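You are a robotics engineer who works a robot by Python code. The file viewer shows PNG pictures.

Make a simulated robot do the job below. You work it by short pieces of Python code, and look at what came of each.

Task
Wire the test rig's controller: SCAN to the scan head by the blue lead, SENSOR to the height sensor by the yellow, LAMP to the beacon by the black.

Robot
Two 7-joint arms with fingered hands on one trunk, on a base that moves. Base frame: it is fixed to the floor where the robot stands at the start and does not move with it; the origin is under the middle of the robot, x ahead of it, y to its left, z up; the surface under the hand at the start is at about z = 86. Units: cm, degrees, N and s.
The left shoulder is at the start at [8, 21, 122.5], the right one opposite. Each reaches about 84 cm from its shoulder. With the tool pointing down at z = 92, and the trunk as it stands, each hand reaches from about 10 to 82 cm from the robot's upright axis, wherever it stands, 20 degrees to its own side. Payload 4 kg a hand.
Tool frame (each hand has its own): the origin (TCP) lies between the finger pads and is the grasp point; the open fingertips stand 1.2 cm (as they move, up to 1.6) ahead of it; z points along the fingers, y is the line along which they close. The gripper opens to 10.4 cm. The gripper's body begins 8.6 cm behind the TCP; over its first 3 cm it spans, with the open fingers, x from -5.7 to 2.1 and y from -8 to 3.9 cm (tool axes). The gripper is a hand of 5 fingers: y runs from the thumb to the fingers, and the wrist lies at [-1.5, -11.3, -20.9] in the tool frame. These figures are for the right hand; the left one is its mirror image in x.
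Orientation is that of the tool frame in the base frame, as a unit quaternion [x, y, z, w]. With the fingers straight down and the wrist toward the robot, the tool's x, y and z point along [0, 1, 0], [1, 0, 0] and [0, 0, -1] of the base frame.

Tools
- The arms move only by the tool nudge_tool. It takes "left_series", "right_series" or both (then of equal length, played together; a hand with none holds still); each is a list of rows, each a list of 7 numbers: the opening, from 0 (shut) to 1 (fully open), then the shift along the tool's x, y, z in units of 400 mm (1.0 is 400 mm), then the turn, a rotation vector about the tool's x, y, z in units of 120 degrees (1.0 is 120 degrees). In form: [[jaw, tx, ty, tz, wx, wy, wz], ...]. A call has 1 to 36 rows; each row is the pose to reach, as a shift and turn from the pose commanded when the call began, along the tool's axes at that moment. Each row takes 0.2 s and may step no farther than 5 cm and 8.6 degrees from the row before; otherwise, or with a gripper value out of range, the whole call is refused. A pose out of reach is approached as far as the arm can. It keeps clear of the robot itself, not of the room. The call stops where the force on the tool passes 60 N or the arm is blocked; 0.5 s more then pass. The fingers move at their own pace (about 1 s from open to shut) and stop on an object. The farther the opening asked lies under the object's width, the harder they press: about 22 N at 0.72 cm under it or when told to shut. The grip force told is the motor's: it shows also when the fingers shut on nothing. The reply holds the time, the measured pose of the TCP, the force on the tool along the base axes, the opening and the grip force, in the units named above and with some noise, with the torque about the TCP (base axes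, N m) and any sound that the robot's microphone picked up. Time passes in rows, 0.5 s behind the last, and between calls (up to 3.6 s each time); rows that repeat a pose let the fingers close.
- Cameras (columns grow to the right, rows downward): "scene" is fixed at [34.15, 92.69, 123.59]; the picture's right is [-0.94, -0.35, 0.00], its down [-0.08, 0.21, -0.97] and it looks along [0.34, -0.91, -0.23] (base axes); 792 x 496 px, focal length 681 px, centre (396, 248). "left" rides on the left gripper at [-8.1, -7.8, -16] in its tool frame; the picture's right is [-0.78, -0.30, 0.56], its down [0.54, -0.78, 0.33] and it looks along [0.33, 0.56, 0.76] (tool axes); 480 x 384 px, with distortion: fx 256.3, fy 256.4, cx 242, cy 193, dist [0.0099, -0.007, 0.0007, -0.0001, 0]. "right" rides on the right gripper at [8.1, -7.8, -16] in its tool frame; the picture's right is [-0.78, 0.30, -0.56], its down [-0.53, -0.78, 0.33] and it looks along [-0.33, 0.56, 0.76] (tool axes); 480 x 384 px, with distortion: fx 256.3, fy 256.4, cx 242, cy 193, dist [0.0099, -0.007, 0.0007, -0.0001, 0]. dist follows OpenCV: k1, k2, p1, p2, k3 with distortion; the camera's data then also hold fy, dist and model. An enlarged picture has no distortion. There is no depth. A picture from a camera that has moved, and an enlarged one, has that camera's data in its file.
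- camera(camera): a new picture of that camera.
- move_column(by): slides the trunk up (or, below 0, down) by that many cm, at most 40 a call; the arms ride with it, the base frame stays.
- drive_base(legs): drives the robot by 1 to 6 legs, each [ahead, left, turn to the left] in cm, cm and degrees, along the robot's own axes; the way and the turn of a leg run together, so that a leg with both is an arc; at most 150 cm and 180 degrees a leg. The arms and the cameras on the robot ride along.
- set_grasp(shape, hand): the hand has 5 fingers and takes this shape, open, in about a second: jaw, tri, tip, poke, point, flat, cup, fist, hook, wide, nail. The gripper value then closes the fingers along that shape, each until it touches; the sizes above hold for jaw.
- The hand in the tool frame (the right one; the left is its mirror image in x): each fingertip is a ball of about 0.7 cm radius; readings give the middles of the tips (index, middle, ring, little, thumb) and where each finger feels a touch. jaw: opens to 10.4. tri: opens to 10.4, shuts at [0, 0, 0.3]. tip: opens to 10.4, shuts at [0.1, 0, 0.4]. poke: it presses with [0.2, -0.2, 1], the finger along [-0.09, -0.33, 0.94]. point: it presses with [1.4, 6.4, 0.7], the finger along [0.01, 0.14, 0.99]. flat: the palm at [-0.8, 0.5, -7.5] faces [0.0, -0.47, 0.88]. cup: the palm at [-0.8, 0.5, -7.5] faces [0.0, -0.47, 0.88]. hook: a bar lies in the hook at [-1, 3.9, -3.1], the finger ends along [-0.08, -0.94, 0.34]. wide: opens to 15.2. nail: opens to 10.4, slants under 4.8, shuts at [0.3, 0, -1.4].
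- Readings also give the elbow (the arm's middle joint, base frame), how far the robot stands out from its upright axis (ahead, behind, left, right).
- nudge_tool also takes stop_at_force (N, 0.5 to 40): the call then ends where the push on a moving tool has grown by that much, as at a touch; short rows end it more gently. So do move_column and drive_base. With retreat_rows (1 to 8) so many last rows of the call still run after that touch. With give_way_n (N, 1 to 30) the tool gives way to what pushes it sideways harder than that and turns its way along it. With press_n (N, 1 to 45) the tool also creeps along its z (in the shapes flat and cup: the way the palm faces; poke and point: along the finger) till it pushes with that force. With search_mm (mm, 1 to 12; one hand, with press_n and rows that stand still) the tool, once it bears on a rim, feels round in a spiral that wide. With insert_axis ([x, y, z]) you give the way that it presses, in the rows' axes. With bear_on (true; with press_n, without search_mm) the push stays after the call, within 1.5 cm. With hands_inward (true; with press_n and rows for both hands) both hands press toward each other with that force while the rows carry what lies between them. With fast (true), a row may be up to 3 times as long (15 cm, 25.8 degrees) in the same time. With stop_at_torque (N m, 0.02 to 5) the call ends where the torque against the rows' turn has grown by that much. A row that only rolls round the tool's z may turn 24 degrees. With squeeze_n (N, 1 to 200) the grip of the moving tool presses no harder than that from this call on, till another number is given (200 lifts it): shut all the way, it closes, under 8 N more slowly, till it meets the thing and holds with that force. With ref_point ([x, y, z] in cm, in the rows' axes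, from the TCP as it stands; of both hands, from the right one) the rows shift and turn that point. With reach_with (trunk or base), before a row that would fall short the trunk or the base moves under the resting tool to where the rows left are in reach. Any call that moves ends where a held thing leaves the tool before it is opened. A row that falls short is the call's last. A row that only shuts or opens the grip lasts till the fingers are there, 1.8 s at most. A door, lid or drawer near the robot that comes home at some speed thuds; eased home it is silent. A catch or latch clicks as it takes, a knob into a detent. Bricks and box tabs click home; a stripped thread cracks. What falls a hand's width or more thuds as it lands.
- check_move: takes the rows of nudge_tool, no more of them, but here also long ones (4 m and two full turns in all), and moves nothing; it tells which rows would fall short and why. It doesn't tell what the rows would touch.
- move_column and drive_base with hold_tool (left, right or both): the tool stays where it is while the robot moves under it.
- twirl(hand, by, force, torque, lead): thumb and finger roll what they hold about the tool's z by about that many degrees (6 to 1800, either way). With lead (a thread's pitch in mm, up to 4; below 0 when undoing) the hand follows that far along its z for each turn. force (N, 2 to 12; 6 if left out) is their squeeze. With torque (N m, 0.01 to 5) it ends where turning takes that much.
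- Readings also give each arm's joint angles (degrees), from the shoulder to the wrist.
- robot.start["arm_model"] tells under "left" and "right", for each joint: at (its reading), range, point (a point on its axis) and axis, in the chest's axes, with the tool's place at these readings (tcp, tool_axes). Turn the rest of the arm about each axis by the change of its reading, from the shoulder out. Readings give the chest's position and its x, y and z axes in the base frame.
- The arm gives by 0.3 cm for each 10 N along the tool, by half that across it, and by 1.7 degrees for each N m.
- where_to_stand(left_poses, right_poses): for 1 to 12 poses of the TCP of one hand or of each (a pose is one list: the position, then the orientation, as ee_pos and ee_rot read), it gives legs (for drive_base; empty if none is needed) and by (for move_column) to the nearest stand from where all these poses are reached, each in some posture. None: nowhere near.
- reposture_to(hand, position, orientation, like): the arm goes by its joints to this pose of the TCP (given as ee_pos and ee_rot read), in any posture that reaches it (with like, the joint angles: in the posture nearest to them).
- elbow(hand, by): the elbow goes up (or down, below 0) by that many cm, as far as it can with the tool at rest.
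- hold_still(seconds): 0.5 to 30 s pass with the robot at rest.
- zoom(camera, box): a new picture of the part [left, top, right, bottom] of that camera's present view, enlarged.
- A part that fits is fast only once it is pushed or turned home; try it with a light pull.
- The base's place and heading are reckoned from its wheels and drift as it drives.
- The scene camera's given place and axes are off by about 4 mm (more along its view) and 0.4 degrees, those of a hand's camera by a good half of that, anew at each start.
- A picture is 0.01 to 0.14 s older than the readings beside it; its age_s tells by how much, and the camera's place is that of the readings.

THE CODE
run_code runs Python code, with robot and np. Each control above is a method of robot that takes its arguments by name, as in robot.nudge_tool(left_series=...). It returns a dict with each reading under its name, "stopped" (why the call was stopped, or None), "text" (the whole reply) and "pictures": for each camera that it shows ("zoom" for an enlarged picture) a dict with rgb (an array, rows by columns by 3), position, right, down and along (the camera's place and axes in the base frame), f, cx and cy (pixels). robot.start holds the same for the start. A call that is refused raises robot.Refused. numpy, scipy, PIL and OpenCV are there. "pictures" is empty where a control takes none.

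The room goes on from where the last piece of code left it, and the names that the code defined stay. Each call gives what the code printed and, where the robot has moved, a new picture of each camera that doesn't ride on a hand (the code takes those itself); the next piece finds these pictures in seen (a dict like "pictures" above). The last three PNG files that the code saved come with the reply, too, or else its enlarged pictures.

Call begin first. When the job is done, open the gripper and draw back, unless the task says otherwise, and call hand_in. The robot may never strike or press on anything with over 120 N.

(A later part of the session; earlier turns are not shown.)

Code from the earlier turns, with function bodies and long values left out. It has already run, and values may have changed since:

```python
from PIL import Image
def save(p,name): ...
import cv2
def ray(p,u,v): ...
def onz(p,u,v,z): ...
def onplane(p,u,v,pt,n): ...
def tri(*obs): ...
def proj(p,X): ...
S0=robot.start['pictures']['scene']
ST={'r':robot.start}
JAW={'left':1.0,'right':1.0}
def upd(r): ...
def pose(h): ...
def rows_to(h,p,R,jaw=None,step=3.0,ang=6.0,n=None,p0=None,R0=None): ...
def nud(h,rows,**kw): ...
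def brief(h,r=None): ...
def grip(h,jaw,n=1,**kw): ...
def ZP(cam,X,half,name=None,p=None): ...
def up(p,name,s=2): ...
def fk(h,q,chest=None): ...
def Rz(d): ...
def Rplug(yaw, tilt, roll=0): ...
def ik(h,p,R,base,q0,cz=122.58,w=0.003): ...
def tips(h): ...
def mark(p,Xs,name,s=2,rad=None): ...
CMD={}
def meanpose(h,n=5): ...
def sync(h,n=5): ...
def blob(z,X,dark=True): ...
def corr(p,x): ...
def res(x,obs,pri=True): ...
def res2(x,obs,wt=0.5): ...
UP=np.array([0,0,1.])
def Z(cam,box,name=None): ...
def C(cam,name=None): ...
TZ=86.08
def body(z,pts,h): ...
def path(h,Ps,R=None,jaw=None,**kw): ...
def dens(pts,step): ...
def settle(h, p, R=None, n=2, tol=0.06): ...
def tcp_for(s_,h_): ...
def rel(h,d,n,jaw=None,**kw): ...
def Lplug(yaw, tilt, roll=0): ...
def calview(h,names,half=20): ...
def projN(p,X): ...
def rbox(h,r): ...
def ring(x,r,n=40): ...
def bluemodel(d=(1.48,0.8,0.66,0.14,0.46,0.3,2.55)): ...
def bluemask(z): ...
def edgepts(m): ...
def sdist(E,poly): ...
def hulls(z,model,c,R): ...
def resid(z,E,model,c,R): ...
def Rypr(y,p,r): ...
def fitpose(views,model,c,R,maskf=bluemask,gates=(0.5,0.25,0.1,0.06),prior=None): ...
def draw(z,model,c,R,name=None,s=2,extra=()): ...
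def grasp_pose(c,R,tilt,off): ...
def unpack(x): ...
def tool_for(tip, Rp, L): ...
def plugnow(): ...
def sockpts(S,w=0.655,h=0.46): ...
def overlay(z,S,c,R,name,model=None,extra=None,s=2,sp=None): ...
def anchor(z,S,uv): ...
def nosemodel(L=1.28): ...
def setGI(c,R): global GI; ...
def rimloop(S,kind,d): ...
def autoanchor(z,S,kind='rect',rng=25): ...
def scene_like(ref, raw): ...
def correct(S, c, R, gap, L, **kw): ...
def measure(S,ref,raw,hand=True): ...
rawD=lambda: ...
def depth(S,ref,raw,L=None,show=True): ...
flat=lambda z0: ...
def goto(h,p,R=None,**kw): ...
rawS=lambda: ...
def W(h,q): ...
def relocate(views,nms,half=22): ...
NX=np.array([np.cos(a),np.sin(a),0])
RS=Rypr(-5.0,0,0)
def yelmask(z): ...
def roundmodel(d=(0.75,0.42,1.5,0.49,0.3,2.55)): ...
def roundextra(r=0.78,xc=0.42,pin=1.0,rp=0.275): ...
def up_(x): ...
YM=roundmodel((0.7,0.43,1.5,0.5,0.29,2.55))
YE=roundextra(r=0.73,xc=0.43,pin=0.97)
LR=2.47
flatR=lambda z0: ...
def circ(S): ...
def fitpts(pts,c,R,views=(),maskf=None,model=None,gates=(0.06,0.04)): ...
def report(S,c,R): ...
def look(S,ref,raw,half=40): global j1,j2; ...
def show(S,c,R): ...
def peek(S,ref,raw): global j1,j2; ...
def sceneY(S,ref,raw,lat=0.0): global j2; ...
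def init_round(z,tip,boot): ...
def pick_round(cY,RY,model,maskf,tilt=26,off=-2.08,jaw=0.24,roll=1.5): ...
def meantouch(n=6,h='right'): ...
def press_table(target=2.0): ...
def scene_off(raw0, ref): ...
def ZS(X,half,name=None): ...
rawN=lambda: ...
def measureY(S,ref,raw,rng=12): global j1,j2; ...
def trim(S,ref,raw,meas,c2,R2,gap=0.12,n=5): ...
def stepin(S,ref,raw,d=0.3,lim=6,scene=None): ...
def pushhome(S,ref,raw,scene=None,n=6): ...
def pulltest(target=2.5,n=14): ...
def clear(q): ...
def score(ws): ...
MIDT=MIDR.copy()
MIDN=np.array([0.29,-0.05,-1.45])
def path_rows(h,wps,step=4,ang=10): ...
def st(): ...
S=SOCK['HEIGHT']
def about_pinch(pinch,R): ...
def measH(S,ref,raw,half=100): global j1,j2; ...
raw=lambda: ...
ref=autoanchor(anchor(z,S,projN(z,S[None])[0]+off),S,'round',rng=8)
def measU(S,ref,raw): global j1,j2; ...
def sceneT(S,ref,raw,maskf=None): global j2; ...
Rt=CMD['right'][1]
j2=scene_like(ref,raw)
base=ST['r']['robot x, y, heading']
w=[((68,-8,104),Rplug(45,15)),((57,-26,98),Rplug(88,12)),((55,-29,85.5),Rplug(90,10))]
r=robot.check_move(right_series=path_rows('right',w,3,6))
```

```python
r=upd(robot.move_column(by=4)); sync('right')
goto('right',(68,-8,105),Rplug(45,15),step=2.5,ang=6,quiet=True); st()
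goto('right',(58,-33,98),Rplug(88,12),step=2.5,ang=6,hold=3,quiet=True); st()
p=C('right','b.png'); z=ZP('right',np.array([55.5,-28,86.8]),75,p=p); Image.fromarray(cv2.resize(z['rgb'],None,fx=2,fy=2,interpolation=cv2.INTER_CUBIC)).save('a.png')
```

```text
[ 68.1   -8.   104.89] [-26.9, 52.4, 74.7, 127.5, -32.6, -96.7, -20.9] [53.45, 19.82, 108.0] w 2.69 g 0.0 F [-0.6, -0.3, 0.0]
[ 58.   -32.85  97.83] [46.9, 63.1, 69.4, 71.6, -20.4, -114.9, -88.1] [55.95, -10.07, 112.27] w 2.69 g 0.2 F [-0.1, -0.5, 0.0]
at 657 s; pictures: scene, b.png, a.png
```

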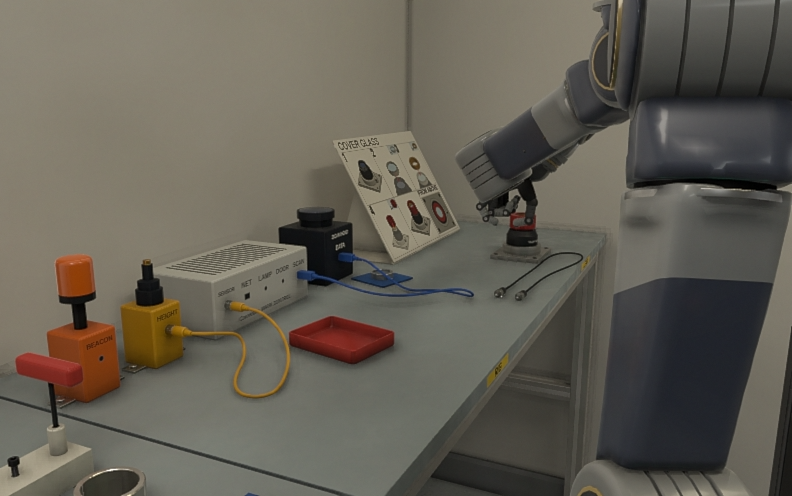

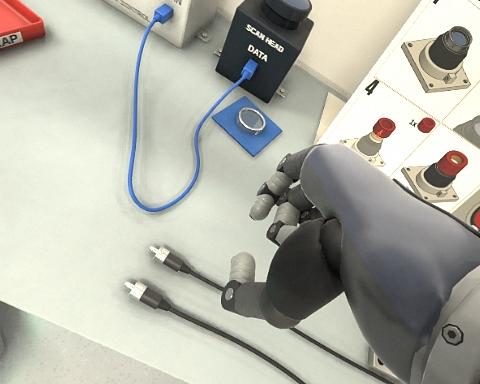

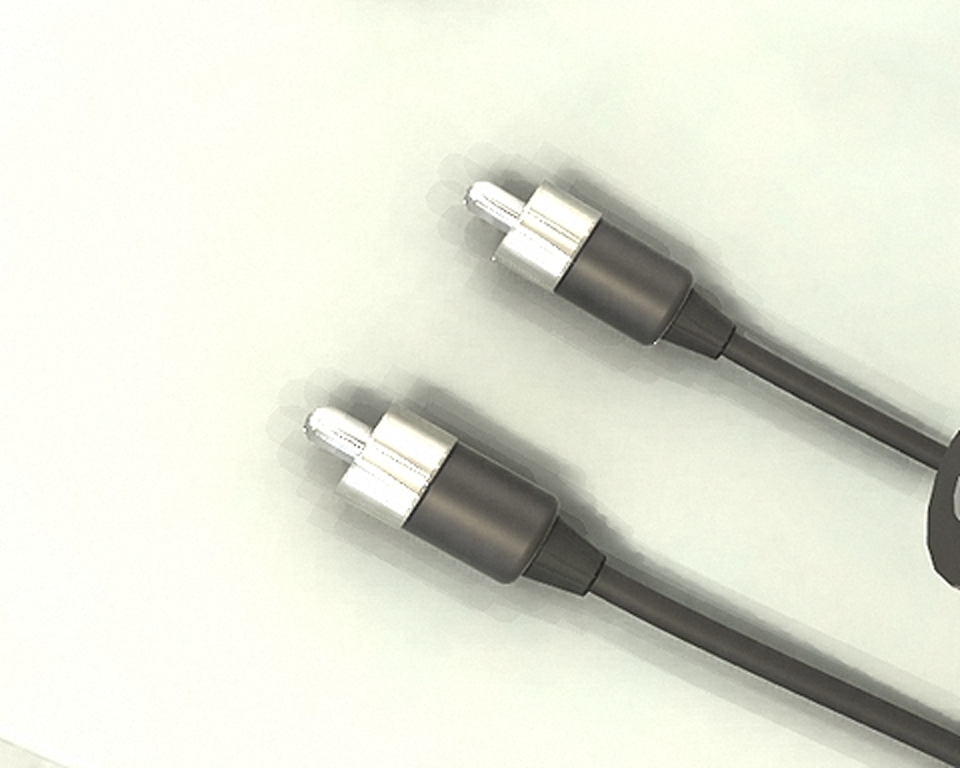

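```python
def blkmask(z):
    g=cv2.GaussianBlur(z['rgb'],(3,3),0).astype(float).mean(2); return g<0.56*np.percentile(g,75)
cA,RA=init_round(z,(466,190),(727,345)); cB,RB=init_round(z,(306,418),(596,577))
cA,RA=fitpose([z],YM,cA,RA,maskf=blkmask,gates=(0.15,0.07,0.04),prior=flatR(TZ+0.71))
cB,RB=fitpose([z],YM,cB,RB,maskf=blkmask,gates=(0.15,0.07,0.04),prior=flatR(TZ+0.71))
im=draw(z,YM,cA,RA,None,extra=YE)
for H in hulls(z,list(YM)+list(YE),cB,RB): cv2.polylines(im,[np.round(H*2-0.5).astype(np.int32)],True,(255,0,0),1)
Image.fromarray(im).save('a.png'); Image.fromarray((blkmask(z)*255).astype(np.uint8)).save('b.png')
print('edge',[onz(p,u,v,TZ) for u,v in ((0,301),(100,343),(190,383))],'blue',[onz(p,u,v,TZ+.2) for u,v in ((150,211),(130,180),(197,175))])
Z('scene',[470,205,630,305],'c.png');
```

```text
len 4.993123846724957
len 4.974872888113303
fit [ 57.68 -28.96  86.79] ypr [82.93 -0.01  0.  ] n [41] rms 0.016
fit [ 53.85 -28.43  86.79] ypr [81.74 -0.   -0.06] n [66] rms 0.013
edge [array([ 49.75, -17.69,  86.08]), array([ 49.16, -26.48,  86.08]), array([ 48.42, -35.34,  86.08])] blue [array([ 62.16, -24.68,  86.28]), array([ 64.7 , -20.98,  86.28]), array([ 69.36, -27.65,  86.28])]
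at 657 s; pictures: a.png, b.png, c.png
```

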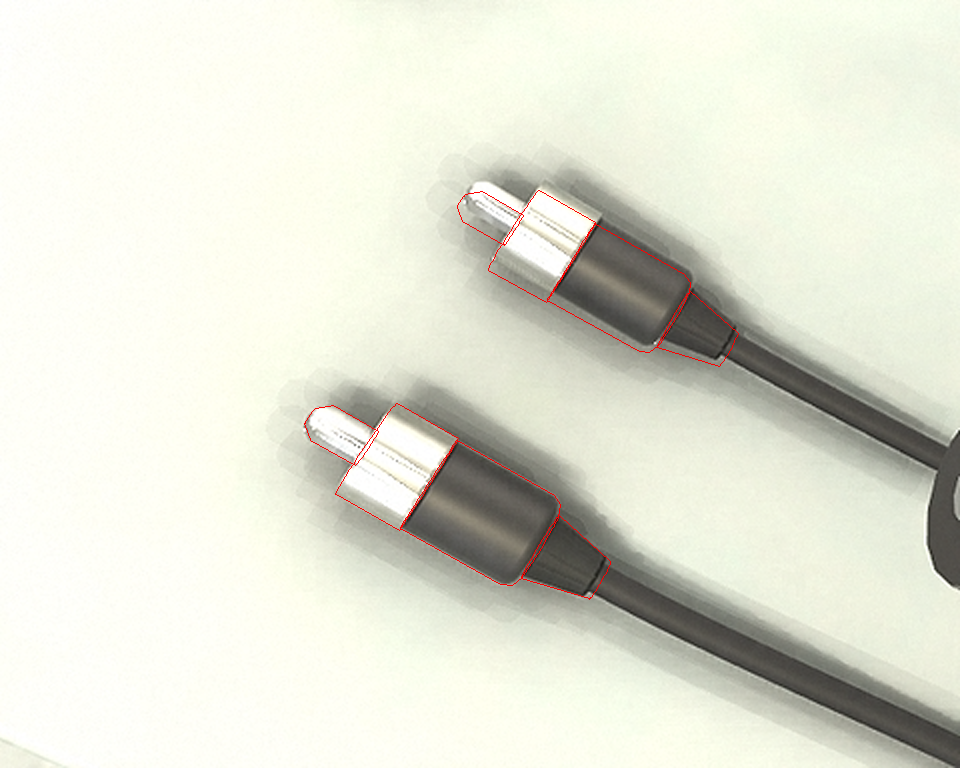

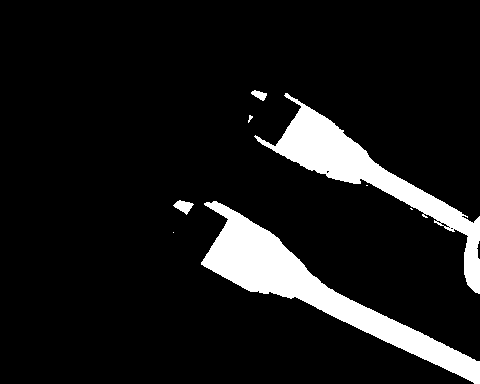

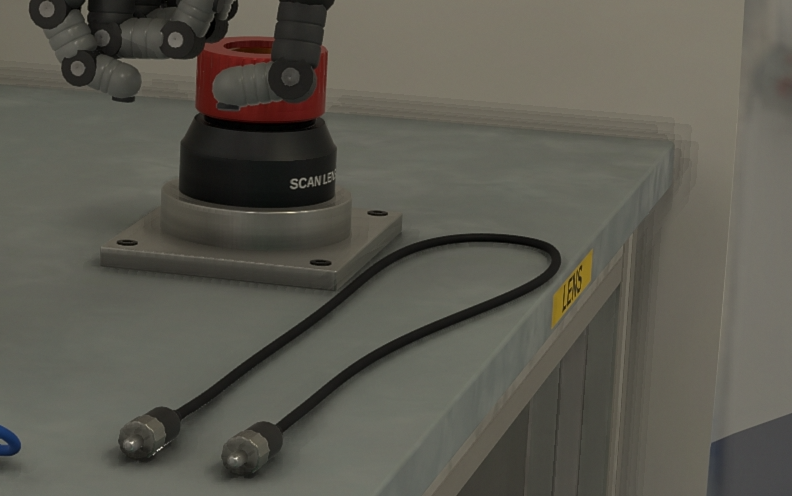

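```python
from scipy.ndimage import binary_fill_holes
def blkmask(z,t=0.43):
    g=cv2.GaussianBlur(z['rgb'],(3,3),0).astype(float).mean(2); return binary_fill_holes(g<t*np.percentile(g,75))
cA,RA=init_round(z,(466,190),(727,345)); cA,RA=fitpose([z],YM,cA,RA,maskf=blkmask,gates=(0.1,0.06,0.04),prior=flatR(TZ+0.71))
upd(robot.set_grasp(shape='tip',hand='right')); JAW['right']=1; MIDR=MIDT.copy(); grip('right',0.2,2,squeeze_n=8)
tg,Rt=grasp_pose(np.array([cA[0],cA[1],TZ+0.9]),RA,20,-2.08)
r=robot.check_move(right_series=path_rows('right',[(tg+3*UP,Rt),(tg,Rt)],3,6)); print(r['text'].split('\n')[0][:300])
goto('right',tg+3*UP,Rt,step=1.5,hold=3,quiet=True); st()
z=ZP('right',cA-RA[:,0]*0.5,70); cA,RA=fitpose([z],YM,cA,RA,maskf=blkmask,gates=(0.3,0.15,0.06,0.04),prior=flatR(TZ+0.71)); draw(z,YM,cA,RA,'a.png',extra=YE)
Z('scene',[470,245,550,295+10],'b.png');
```

```text
len 4.993123846724957
fit [ 57.81 -29.    86.79] ypr [82.03  0.01 -0.02] n [87] rms 0.018
every row is in reach
[ 57.6  -31.06  90.27] [47.6, 56.5, 76.6, 66.1, -17.8, -108.2, -85.4] [54.56, -9.66, 109.73] w 2.06 g 0.0 F [-0.4, 0.7, 0.4]
fit [ 57.82 -29.11  86.79] ypr [79.81 -0.    0.35] n [86] rms 0.021
at 662 s; pictures: scene, a.png, b.png
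```

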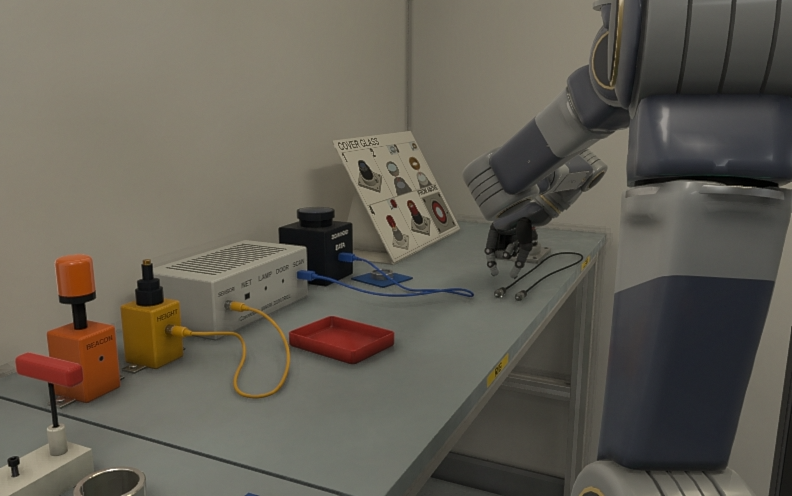

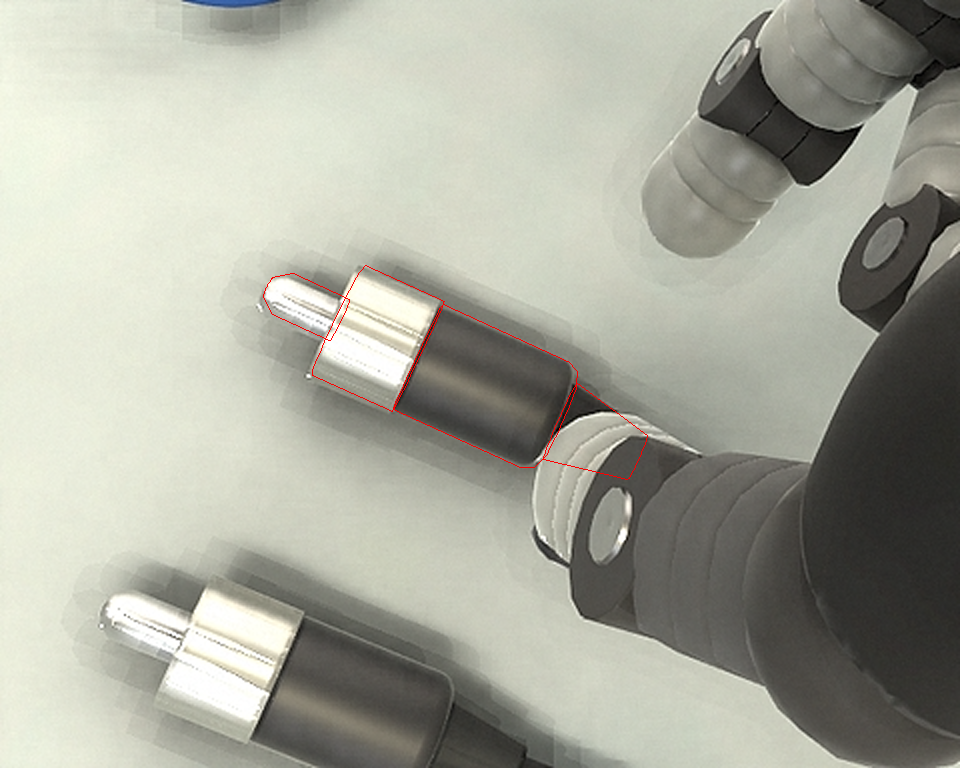

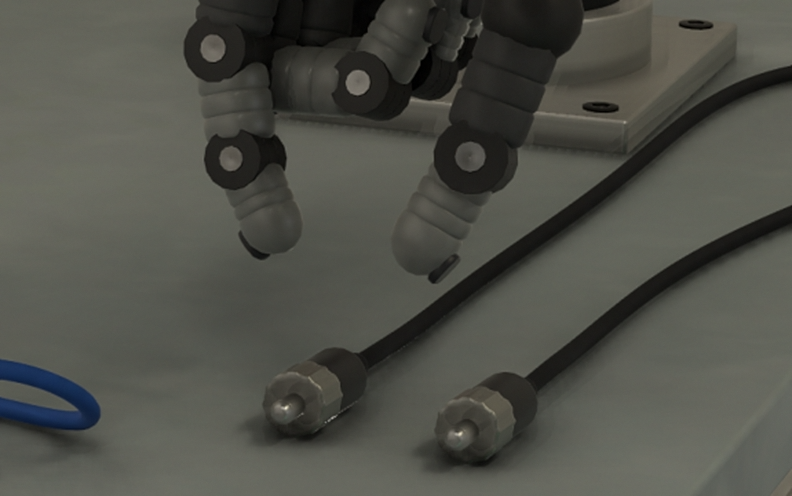

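```python
RA=Rypr(81,0,0)
cA,RA=pick_round(cA,RA,YM,blkmask,tilt=20,off=-2.05,jaw=0.2,roll=0)
press_table(1.5)
r=grip('right',0.0,2,squeeze_n=7); brief('right'); meantouch(3)
z=ZP('right',cA-RA[:,0]*0.5,60); Image.fromarray(cv2.resize(z['rgb'],None,fx=2,fy=2,interpolation=cv2.INTER_CUBIC)).save('a.png')
Z('scene',[470,255,550,305],'b.png');
```

```text
fit [ 57.79 -28.98  86.79] ypr [75.8  -0.07  0.01] n [117] rms 0.021
pinch off [-0.12  0.01  0.  ]
right pos [57.53, -31.19, 87.26] F [0.6, -0.4, 0.4] M [0.04, 0.0, 0.0] w 2.19 g 0.0 stop: stopped in row 13 (right hand): the force on the tool changed by as much as was asked; the commanded pose now lies on the row's line, as far along as the tool got
  ERR [0.01 0.06 0.55] 0.3
[None, None, None, None, [-0.57, -2.02, 1.07]] tips z [0.84 0.88]
fit [ 57.79 -29.04  86.79] ypr [81.34 -0.01 -0.07] n [139] rms 0.012
pinch [-2.04 -0.04  0.14]
Fz 1.65 [None, None, None, None, [-0.64, -2.0, 1.13]] tips z [0.84 0.88]
right pos [57.53, -31.18, 87.27] F [-1.0, 0.5, 1.5] M [-0.01, -0.02, 0.03] w 0.15 g 4.1 stop: None
touch [0.08 0.37 0.52] [-0.01 -0.49  0.62] tips [0.14, 0.92, 0.46] [0.06, -0.95, 0.25] w 0.55 g 3.7
at 671 s; pictures: scene, a.png, b.png
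```

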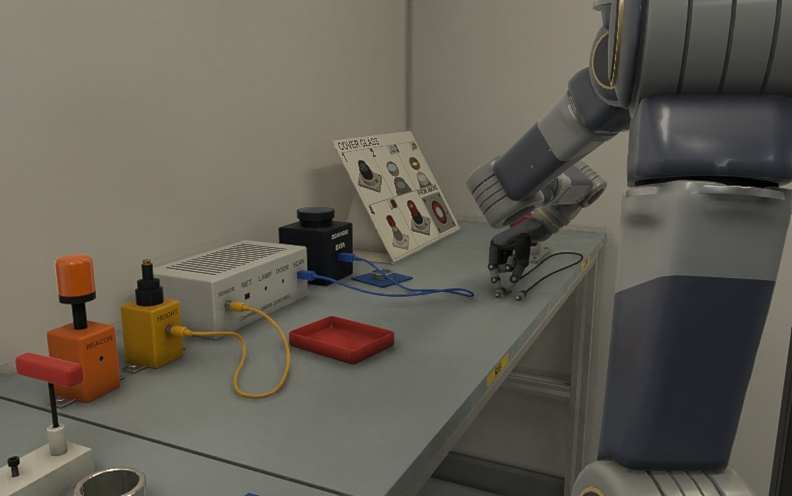

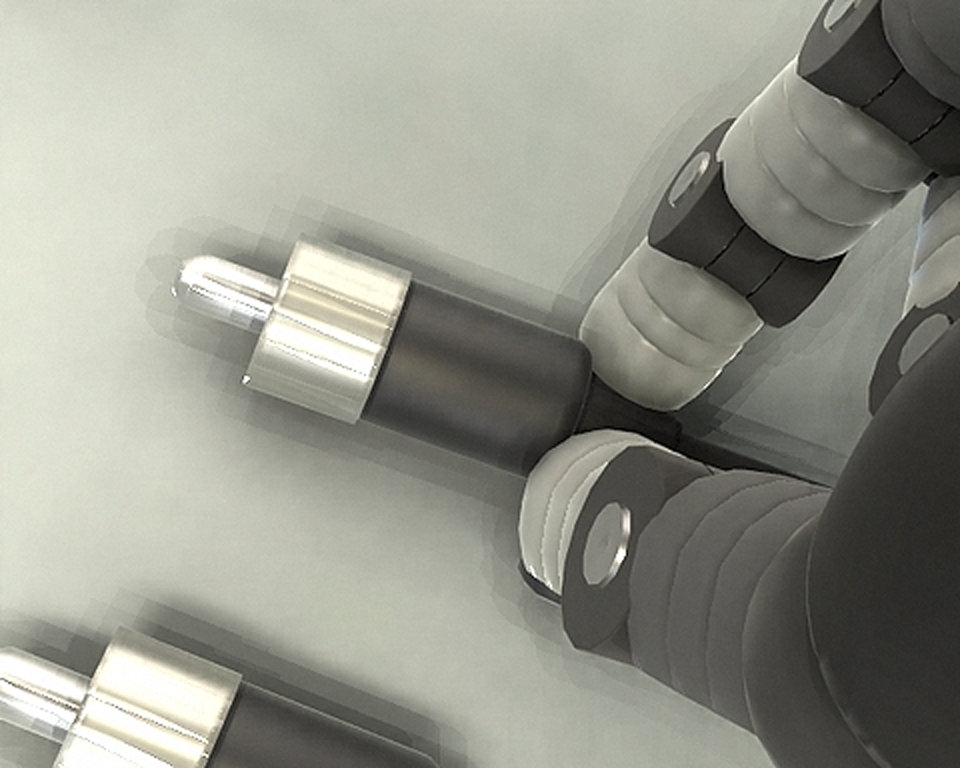

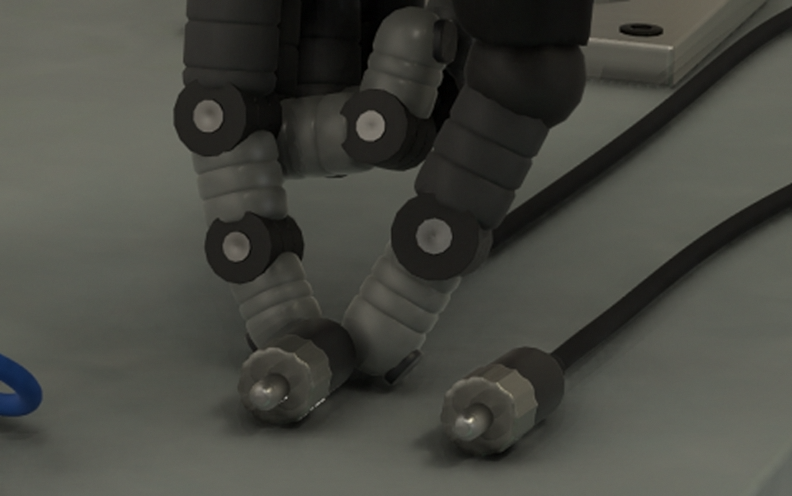

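```python
goto('right',CMD['right'][0]+1.5*UP,step=0.4,quiet=True); st()
goto('right',CMD['right'][0]+[1.0,10,0],step=0.7,hold=2,quiet=True); st()
Z('scene',[430,225,610,338],'a.png'); C('right','b.png');
```

```text
[ 57.47 -31.1   88.71] [47.9, 54.8, 76.8, 64.9, -16.4, -106.0, -85.2] [54.15, -9.42, 108.87] w 0.38 g 3.2 F [0.4, -0.3, -0.2]
[ 58.5  -21.23  88.79] [24.7, 46.9, 87.8, 89.0, -9.9, -111.7, -83.9] [56.08, 0.27, 106.31] w 0.24 g 2.4 F [-0.4, -0.5, -0.6]
at 676 s; pictures: scene, a.png, b.png
```

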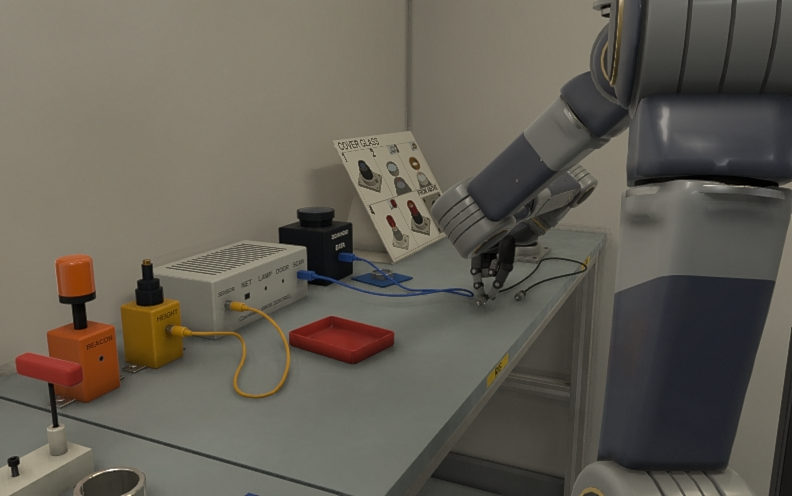

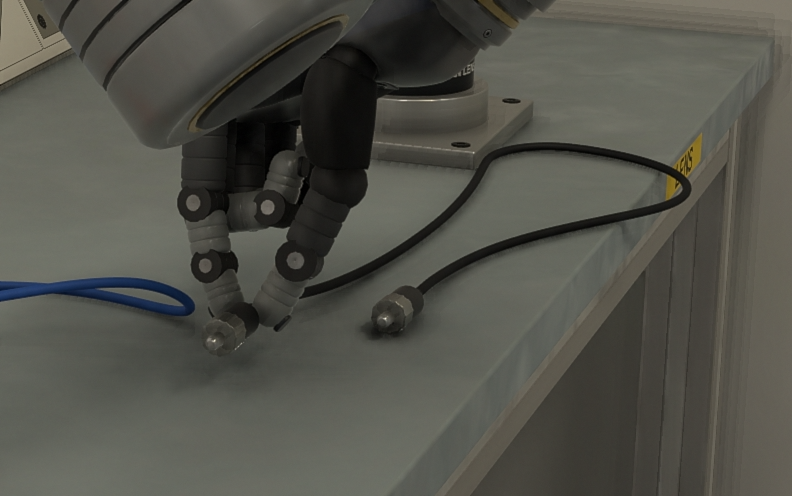

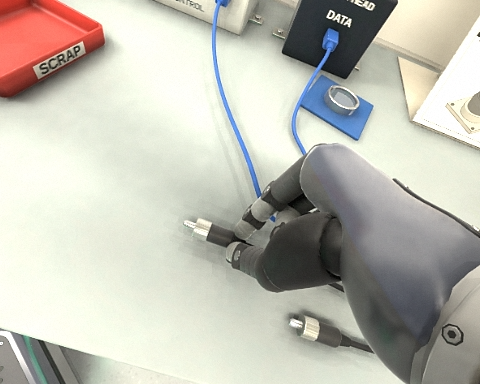

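```python
goto('right',CMD['right'][0]+[0.3,1.0,-0.9],step=0.4,quiet=True)
r=goto('right',CMD['right'][0]-0.9*UP,step=0.08,stop_at_force=2.0,quiet=True); st()
grip('right',0.2,2); upd(robot.hold_still(seconds=1))
p,Rt=pose('right'); c0=p+Rt@MIDR+RA[:,0]*2.05; c0[2]=TZ+0.71
goto('right',CMD['right'][0]+3.5*UP,step=0.5,hold=3,quiet=True); st()
z=ZP('right',c0-RA[:,0]*0.5,70); cA,RA2=fitpose([z],YM,c0,RA,maskf=blkmask,gates=(0.4,0.2,0.1,0.05),prior=flatR(TZ+0.71)); draw(z,YM,cA,RA2,'b.png',extra=YE)
Z('scene',[430,225,610,338],'a.png');
```

```text
ERR [-0.18  0.03  0.59] 0.1
[ 58.65 -20.16  87.48] [22.1, 45.1, 90.0, 88.8, -8.2, -109.5, -84.0] [55.61, 1.68, 105.53] w 0.35 g 3.9 F [0.0, -0.7, 0.5]
  ERR [ 0.22  0.01 -0.45] 0.0
[ 58.87 -20.15  90.53] [22.6, 47.4, 86.8, 92.8, -9.7, -114.4, -81.8] [56.22, 1.23, 106.06] w 2.09 g 0.0 F [-0.3, 0.0, 0.1]
fit [ 59.06 -18.01  86.79] ypr [80.45 -0.02  0.89] n [101] rms 0.025
at 685 s; pictures: scene, b.png, a.png
```

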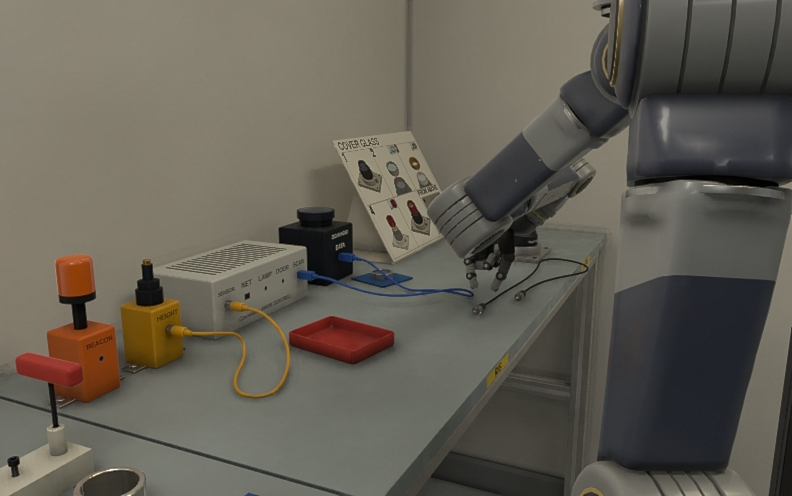

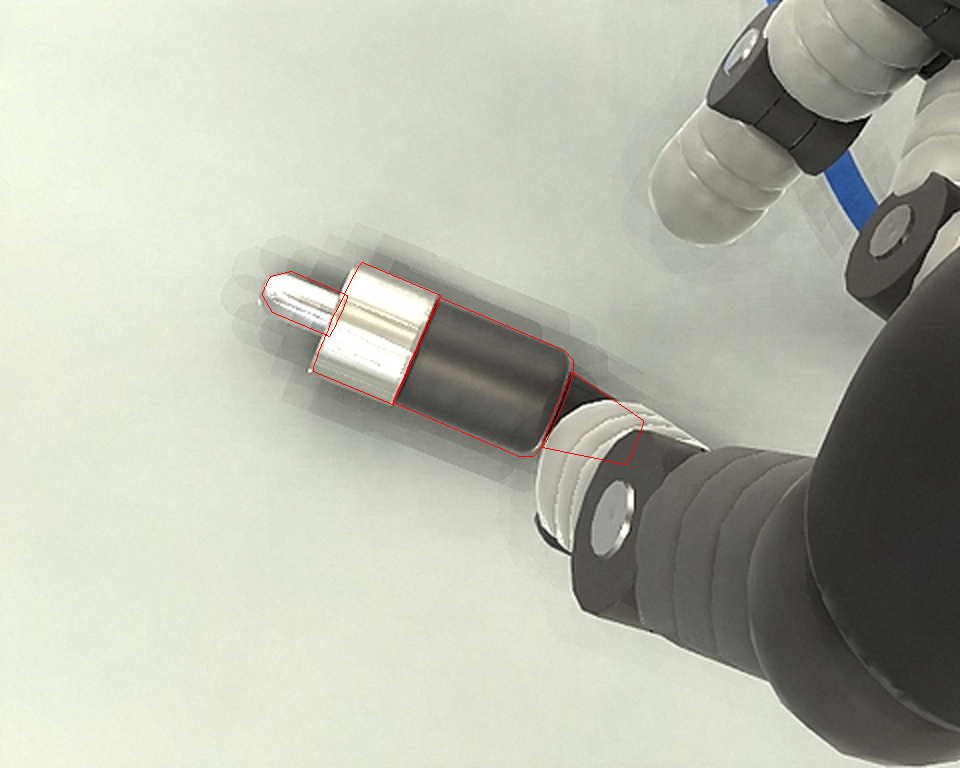

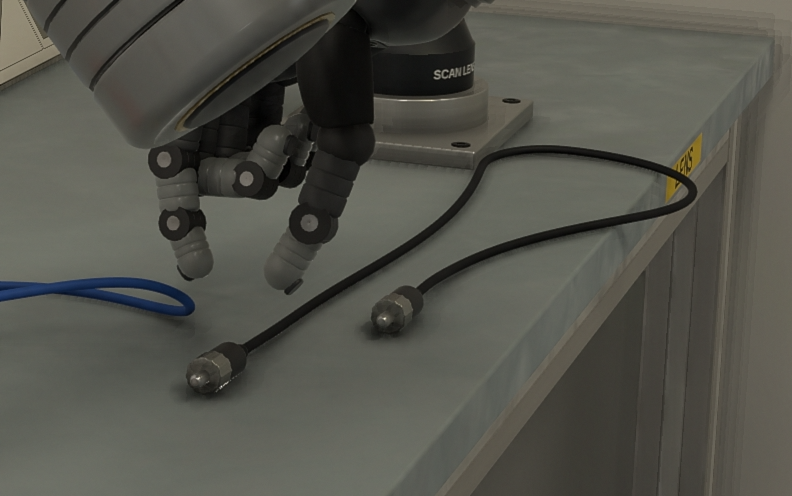

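```python
upd(robot.set_grasp(shape='nail',hand='right')); JAW['right']=1; MIDR=MIDN.copy(); grip('right',0.2,2)
RA=Rypr(81,0,0)
tg,Rt=grasp_pose(np.array([cA[0],cA[1],TZ+0.9]),RA,18,-2.08)
r=robot.check_move(right_series=path_rows('right',[(tg+2*UP,Rt),(tg,Rt)],3,6)); print(r['text'].split('\n')[0][:300])
cA,RA2=pick_round(cA,RA,YM,blkmask,tilt=18,off=-2.08,jaw=0.2,roll=0); st()
```

```text
every row is in reach
  ERR [ 0.25 -0.01 -0.33] 0.2
  ERR [ 0.27  0.01 -0.38] 0.2
fit [ 58.95 -18.13  86.79] ypr [80.52  0.12  0.01] n [196] rms 0.019
pinch off [ 0.19 -0.25  0.  ]
  ERR [ 0.16 -0.02 -0.39] 0.2
fit [ 59.15 -18.13  86.79] ypr [80.91  0.03 -0.65] n [168] rms 0.017
pinch off [-0.04  0.25  0.  ]
fit [ 59.04 -18.06  86.79] ypr [80.27  0.04  0.03] n [200] rms 0.02
pinch off [ 0.02 -0.18  0.  ]
right pos [58.95, -20.1, 85.33] F [-0.4, -0.9, 0.4] M [-0.02, 0.0, -0.01] w 2.14 g 0.1 stop: stopped in row 10 (right hand): the force on the tool changed by as much as was asked; the commanded pose now lies on the row's line, as far along as the tool got
  ERR [ 0.3  -0.08  0.42] 0.2
None tips z [0.64 0.82]
fit [ 58.99 -18.12  86.79] ypr [78.83  1.84 -0.2 ] n [197] rms 0.025
pinch [-2.13 -0.23  0.01]
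[ 58.95 -20.1   85.33] [19.3, 42.6, 91.9, 88.6, -5.7, -105.5, -84.6] [54.87, 2.93, 104.58] w 2.14 g 0.1 F [-0.4, -0.9, 0.4]
at 697 s; pictures: scene, a.png, b.png
```

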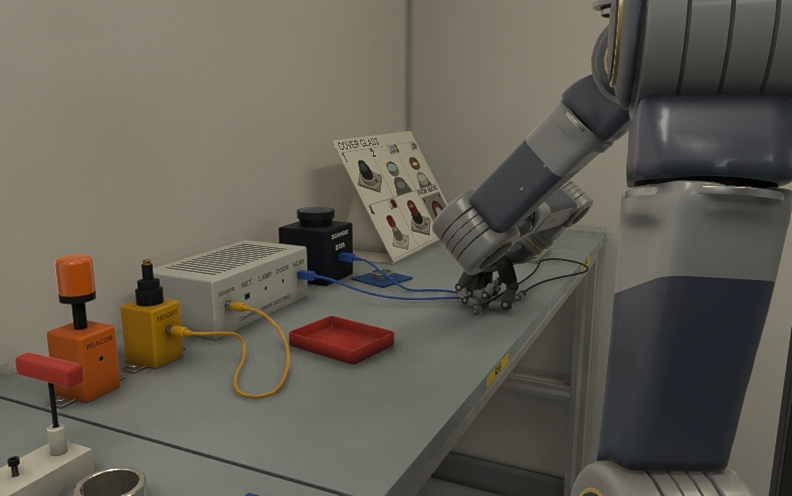

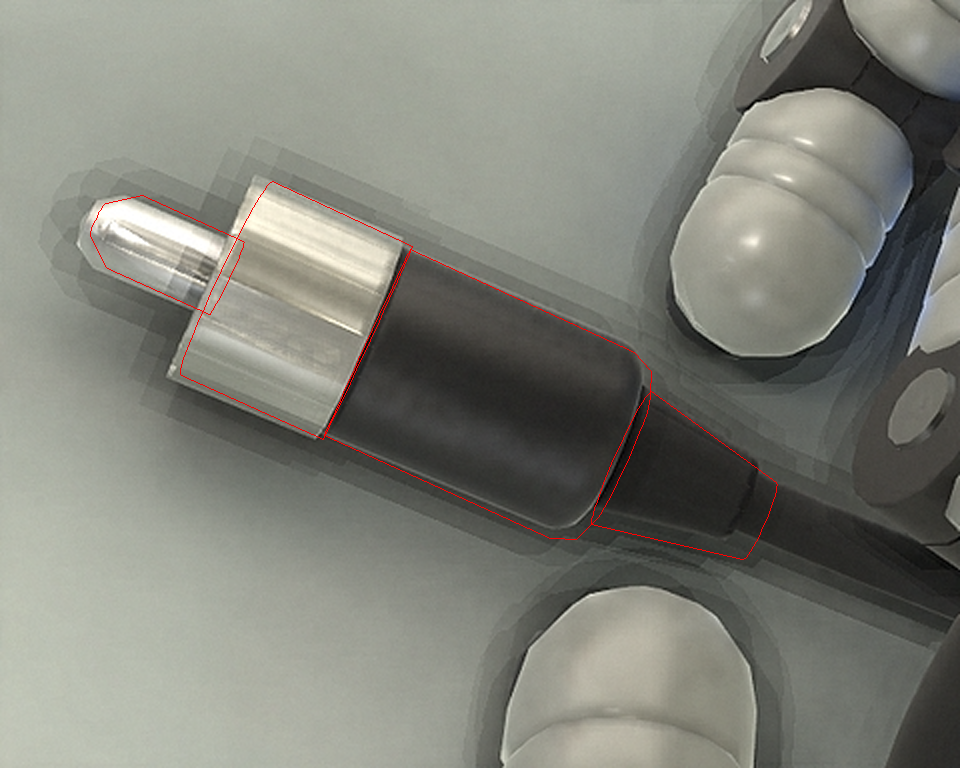

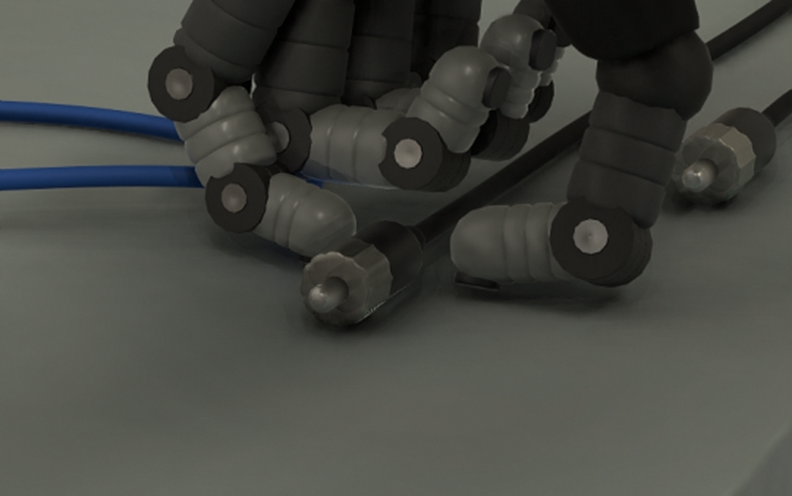

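```python
goto('right',CMD['right'][0]+RA[:,0]*0.1,hold=1,quiet=True)
press_table(2.0)
r=grip('right',0.0,2,squeeze_n=5); brief('right'); meantouch(2)
r=grip('right',0.0,3,squeeze_n=10)
goto('right',CMD['right'][0]+1.4*UP,step=0.4,hold=2,quiet=True); brief('right'); meantouch(2)
r=grip('right',0.0,6,squeeze_n=20); brief('right'); meantouch(3)
z=ZP('right',cA-RA[:,0]*0.5+UP,48); Image.fromarray(cv2.resize(z['rgb'],None,fx=2,fy=2,interpolation=cv2.INTER_CUBIC)).save('a.png')
ZP('scene',cA+[0,0,1],45,'b.png',p=S0);
```

```text
Fz 2.23 [None, None, None, None, [-0.2, -2.04, -0.87]] tips z [0.62 0.68]
right pos [58.97, -20.08, 85.28] F [0.3, -0.4, 0.9] M [-0.01, -0.04, 0.02] w 0.47 g 4.0 stop: None
touch [ 0.35  0.39 -1.27] [ 0.2  -0.6  -1.21] tips [0.47, 0.72, -1.43] [0.16, -1.18, -1.6] w 0.4 g 5.2
right pos [58.91, -19.98, 86.65] F [-0.2, 0.5, -0.2] M [0.01, -0.01, -0.02] w 0.16 g 4.2 stop: None
touch [ 0.42  0.17 -1.18] [ 0.38 -0.58 -1.17] tips [0.4, 0.6, -1.23] [0.31, -1.18, -1.49] w 0.16 g 4.4
right pos [58.91, -19.97, 86.62] F [0.6, -0.3, -0.3] M [0.03, -0.02, 0.03] w 0.16 g 9.0 stop: None
touch [ 0.4   0.19 -1.3 ] [ 0.29 -0.62 -1.29] tips [0.4, 0.6, -1.23] [0.16, -1.16, -1.53] w 0.16 g 9.1
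at 708 s; pictures: scene, a.png, b.png
```

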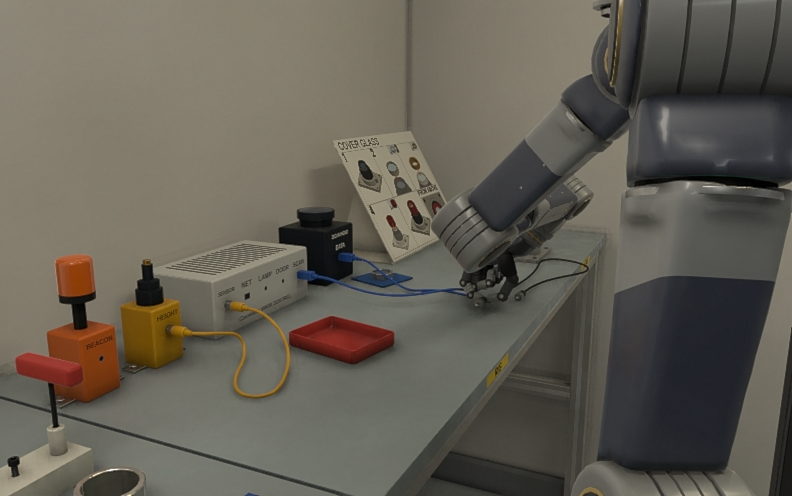

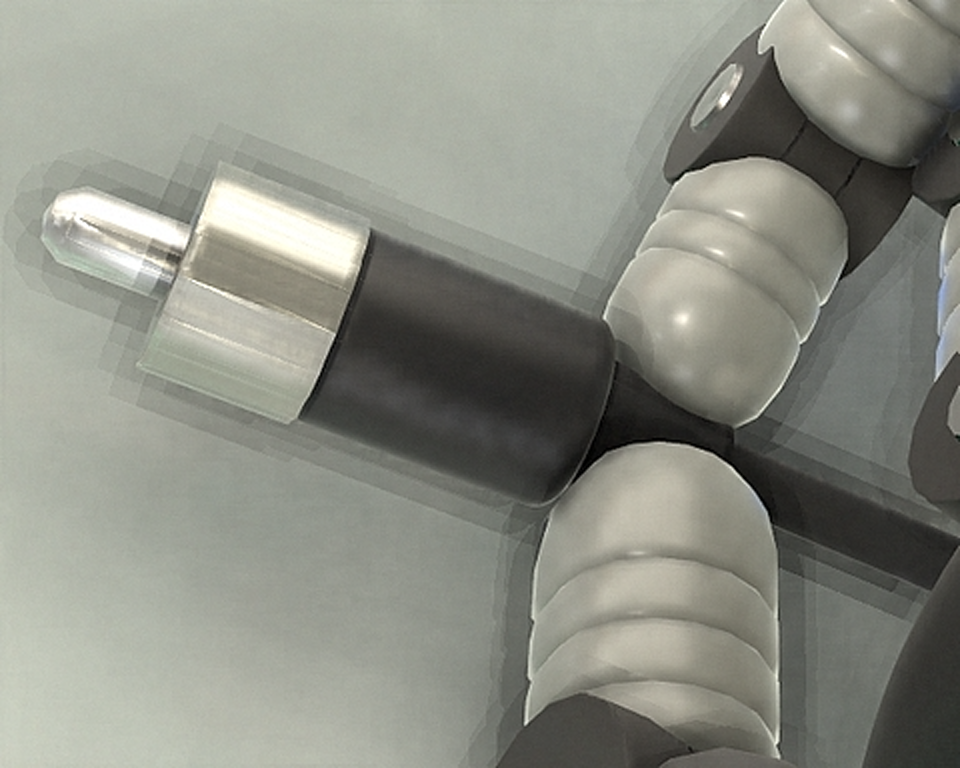

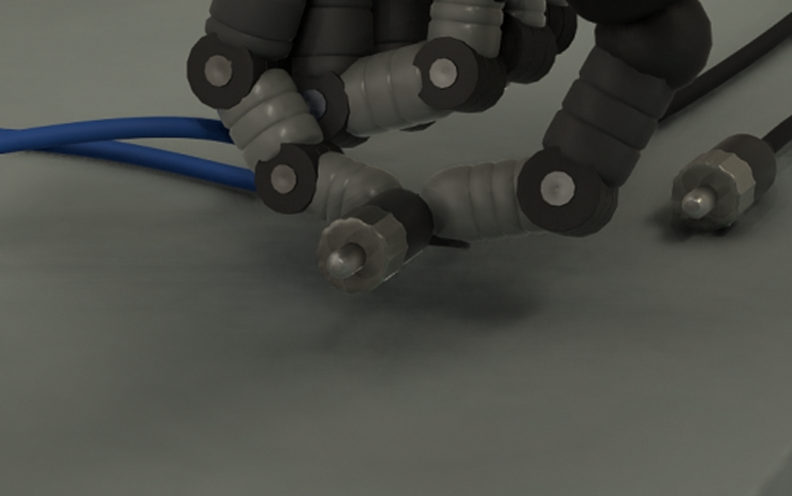

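```python
setGI(cA+[0,0,1.3],Rypr(81,-5,0))
w=[((62,-20,90),Rplug(75,16)),((69,-19,95),Rplug(55,12)),((77,-12,97),Rplug(30,8)),((82,-3,93),Rplug(-5,5,15))]
r=robot.check_move(right_series=path_rows('right',w,2,5)); print(r['text'].split('\n')[0][:300])
goto('right',*w[0],step=0.7,ang=3,quiet=True); st()
goto('right',*w[1],step=0.7,ang=3,hold=2,quiet=True); st()
Z('scene',[400,215,610,347],'a.png'); C('right','b.png');
```

```text
every row is in reach
[ 62.   -19.86  89.85] [13.1, 47.2, 90.5, 96.2, -8.1, -104.6, -75.7] [56.82, 4.61, 106.37] w 0.16 g 8.7 F [0.6, -0.7, 0.6]
[ 69.07 -18.99  95.04] [-5.1, 56.6, 90.6, 104.9, -20.5, -85.3, -52.3] [59.03, 12.26, 109.93] w 0.16 g 8.4 F [0.3, 0.4, -0.5]
at 713 s; pictures: scene, a.png, b.png
```

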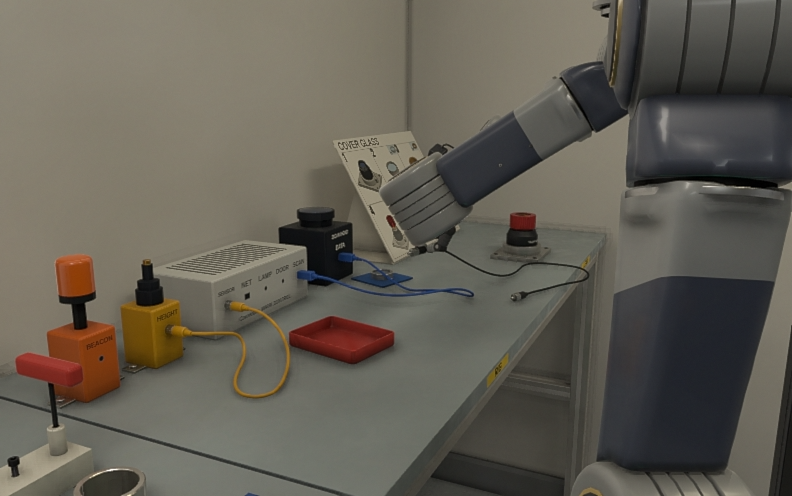

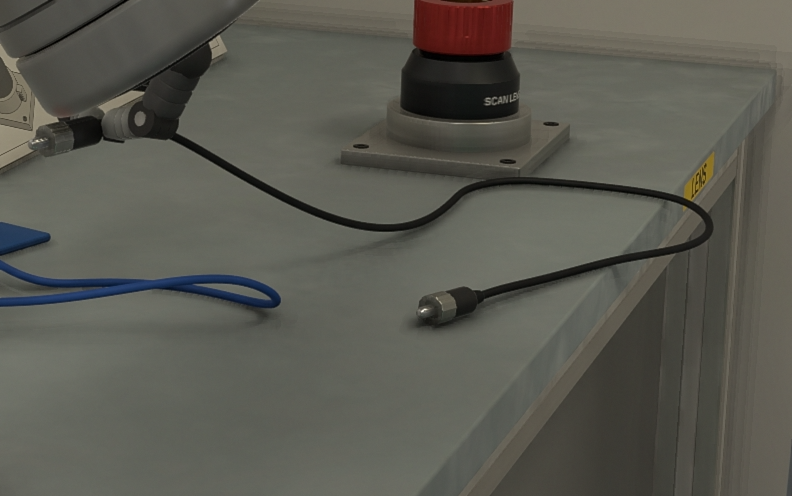

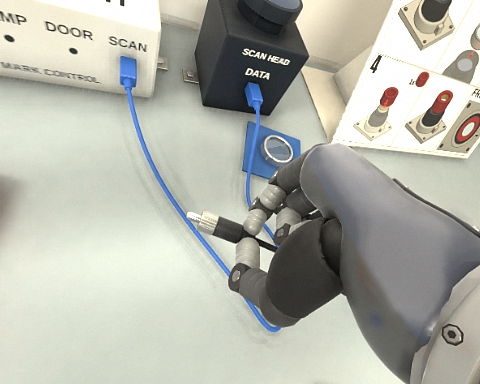

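```python
goto('right',(79,-15,97),Rplug(35,8),step=0.7,ang=3,hold=2,quiet=True); st()
Z('scene',[400,215,610,347],'a.png'); C('right','b.png');
```

```text
[ 78.79 -15.01  96.98] [-21.3, 65.7, 86.7, 94.9, -50.4, -60.2, -12.5] [58.34, 19.54, 114.01] w 0.16 g 9.0 F [-0.2, 0.4, 0.0]
at 718 s; pictures: scene, a.png, b.png
```

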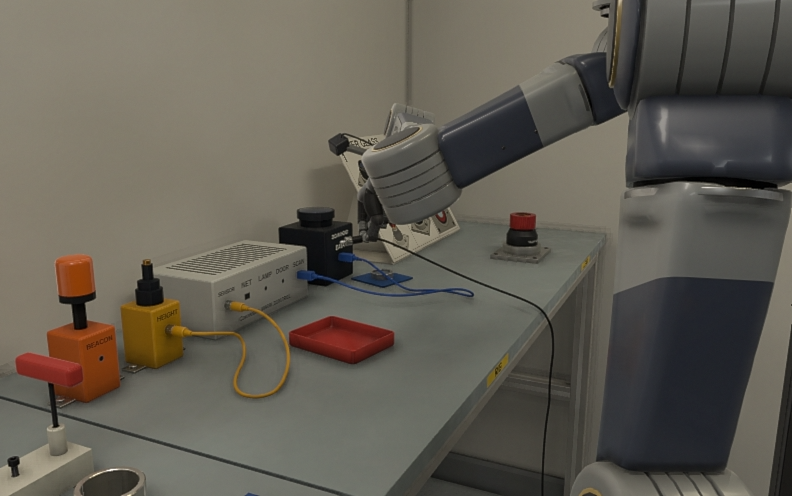

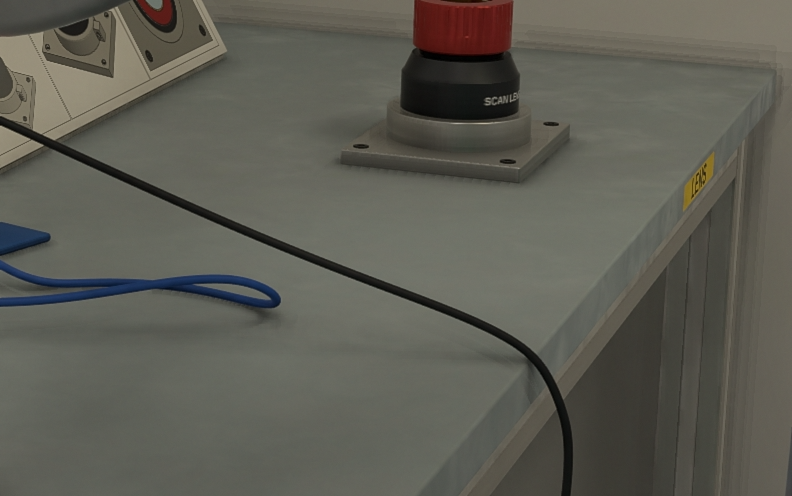

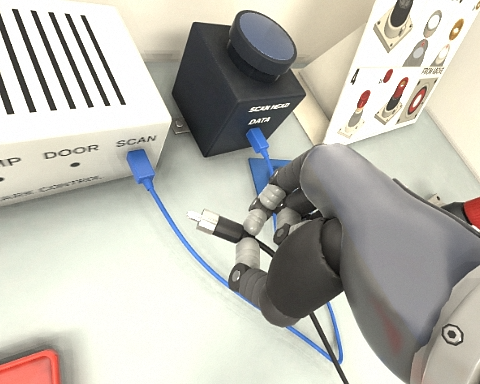

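```python
print([l for l in ST['r']['text'].split('\n') if 'heard' in l or 'sound' in l])
r=upd(robot.hold_still(seconds=3)); print(r['right_mean force'],[l for l in r['text'].split('\n') if 'heard' in l])
print('edge crossing',onz(S0,542,309,TZ))
Z('scene',[440,370,640,496],'a.png')
base=ST['r']['robot x, y, heading']; q=np.array(ST['r']['right_joint angles'])
for pos,R_ in (((79,-15,117),Rplug(35,8)),((66,-17,140),Rplug(30,45)),((56,-18,160),Rplug(20,75)),((50,-19,180),Rplug(10,90)),((62,5,181),Rplug(35,90)),((70,28,181),Rplug(60,90))):
    q,e,el=ik('right',pos,R_,base,q,cz=146.5); print(pos,q.round(0),round(e,1),el.round(0))
```

```text
[]
[-0.29, 0.03, -0.43] []
edge crossing [ 49.61 -23.62  86.08]
(79, -15, 117) [-20.  60.  81.  93. -49. -64.  -7.] 0.0 [ 57.  19. 132.]
(66, -17, 140) [   0.  105.   79.  123.  -54. -101.  -38.] 0.0 [ 63.  10. 154.]
(56, -18, 160) [   6.  124.   55.  124.  -58. -115.  -11.] 4.4 [ 60.   7. 162.]
(50, -19, 180) [  23.  124.   37.  105.  -32. -115.   37.] 7.2 [ 59.  -1. 162.]
(62, 5, 181) [ -35.  124.   11.  107.  -56. -115.   44.] 1.0 [ 54.  23. 162.]
(70, 28, 181) [-60. 109.  21.  95. -45. -93.  59.] 0.0 [ 46.  32. 155.]
at 725 s; pictures: scene, a.png
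```

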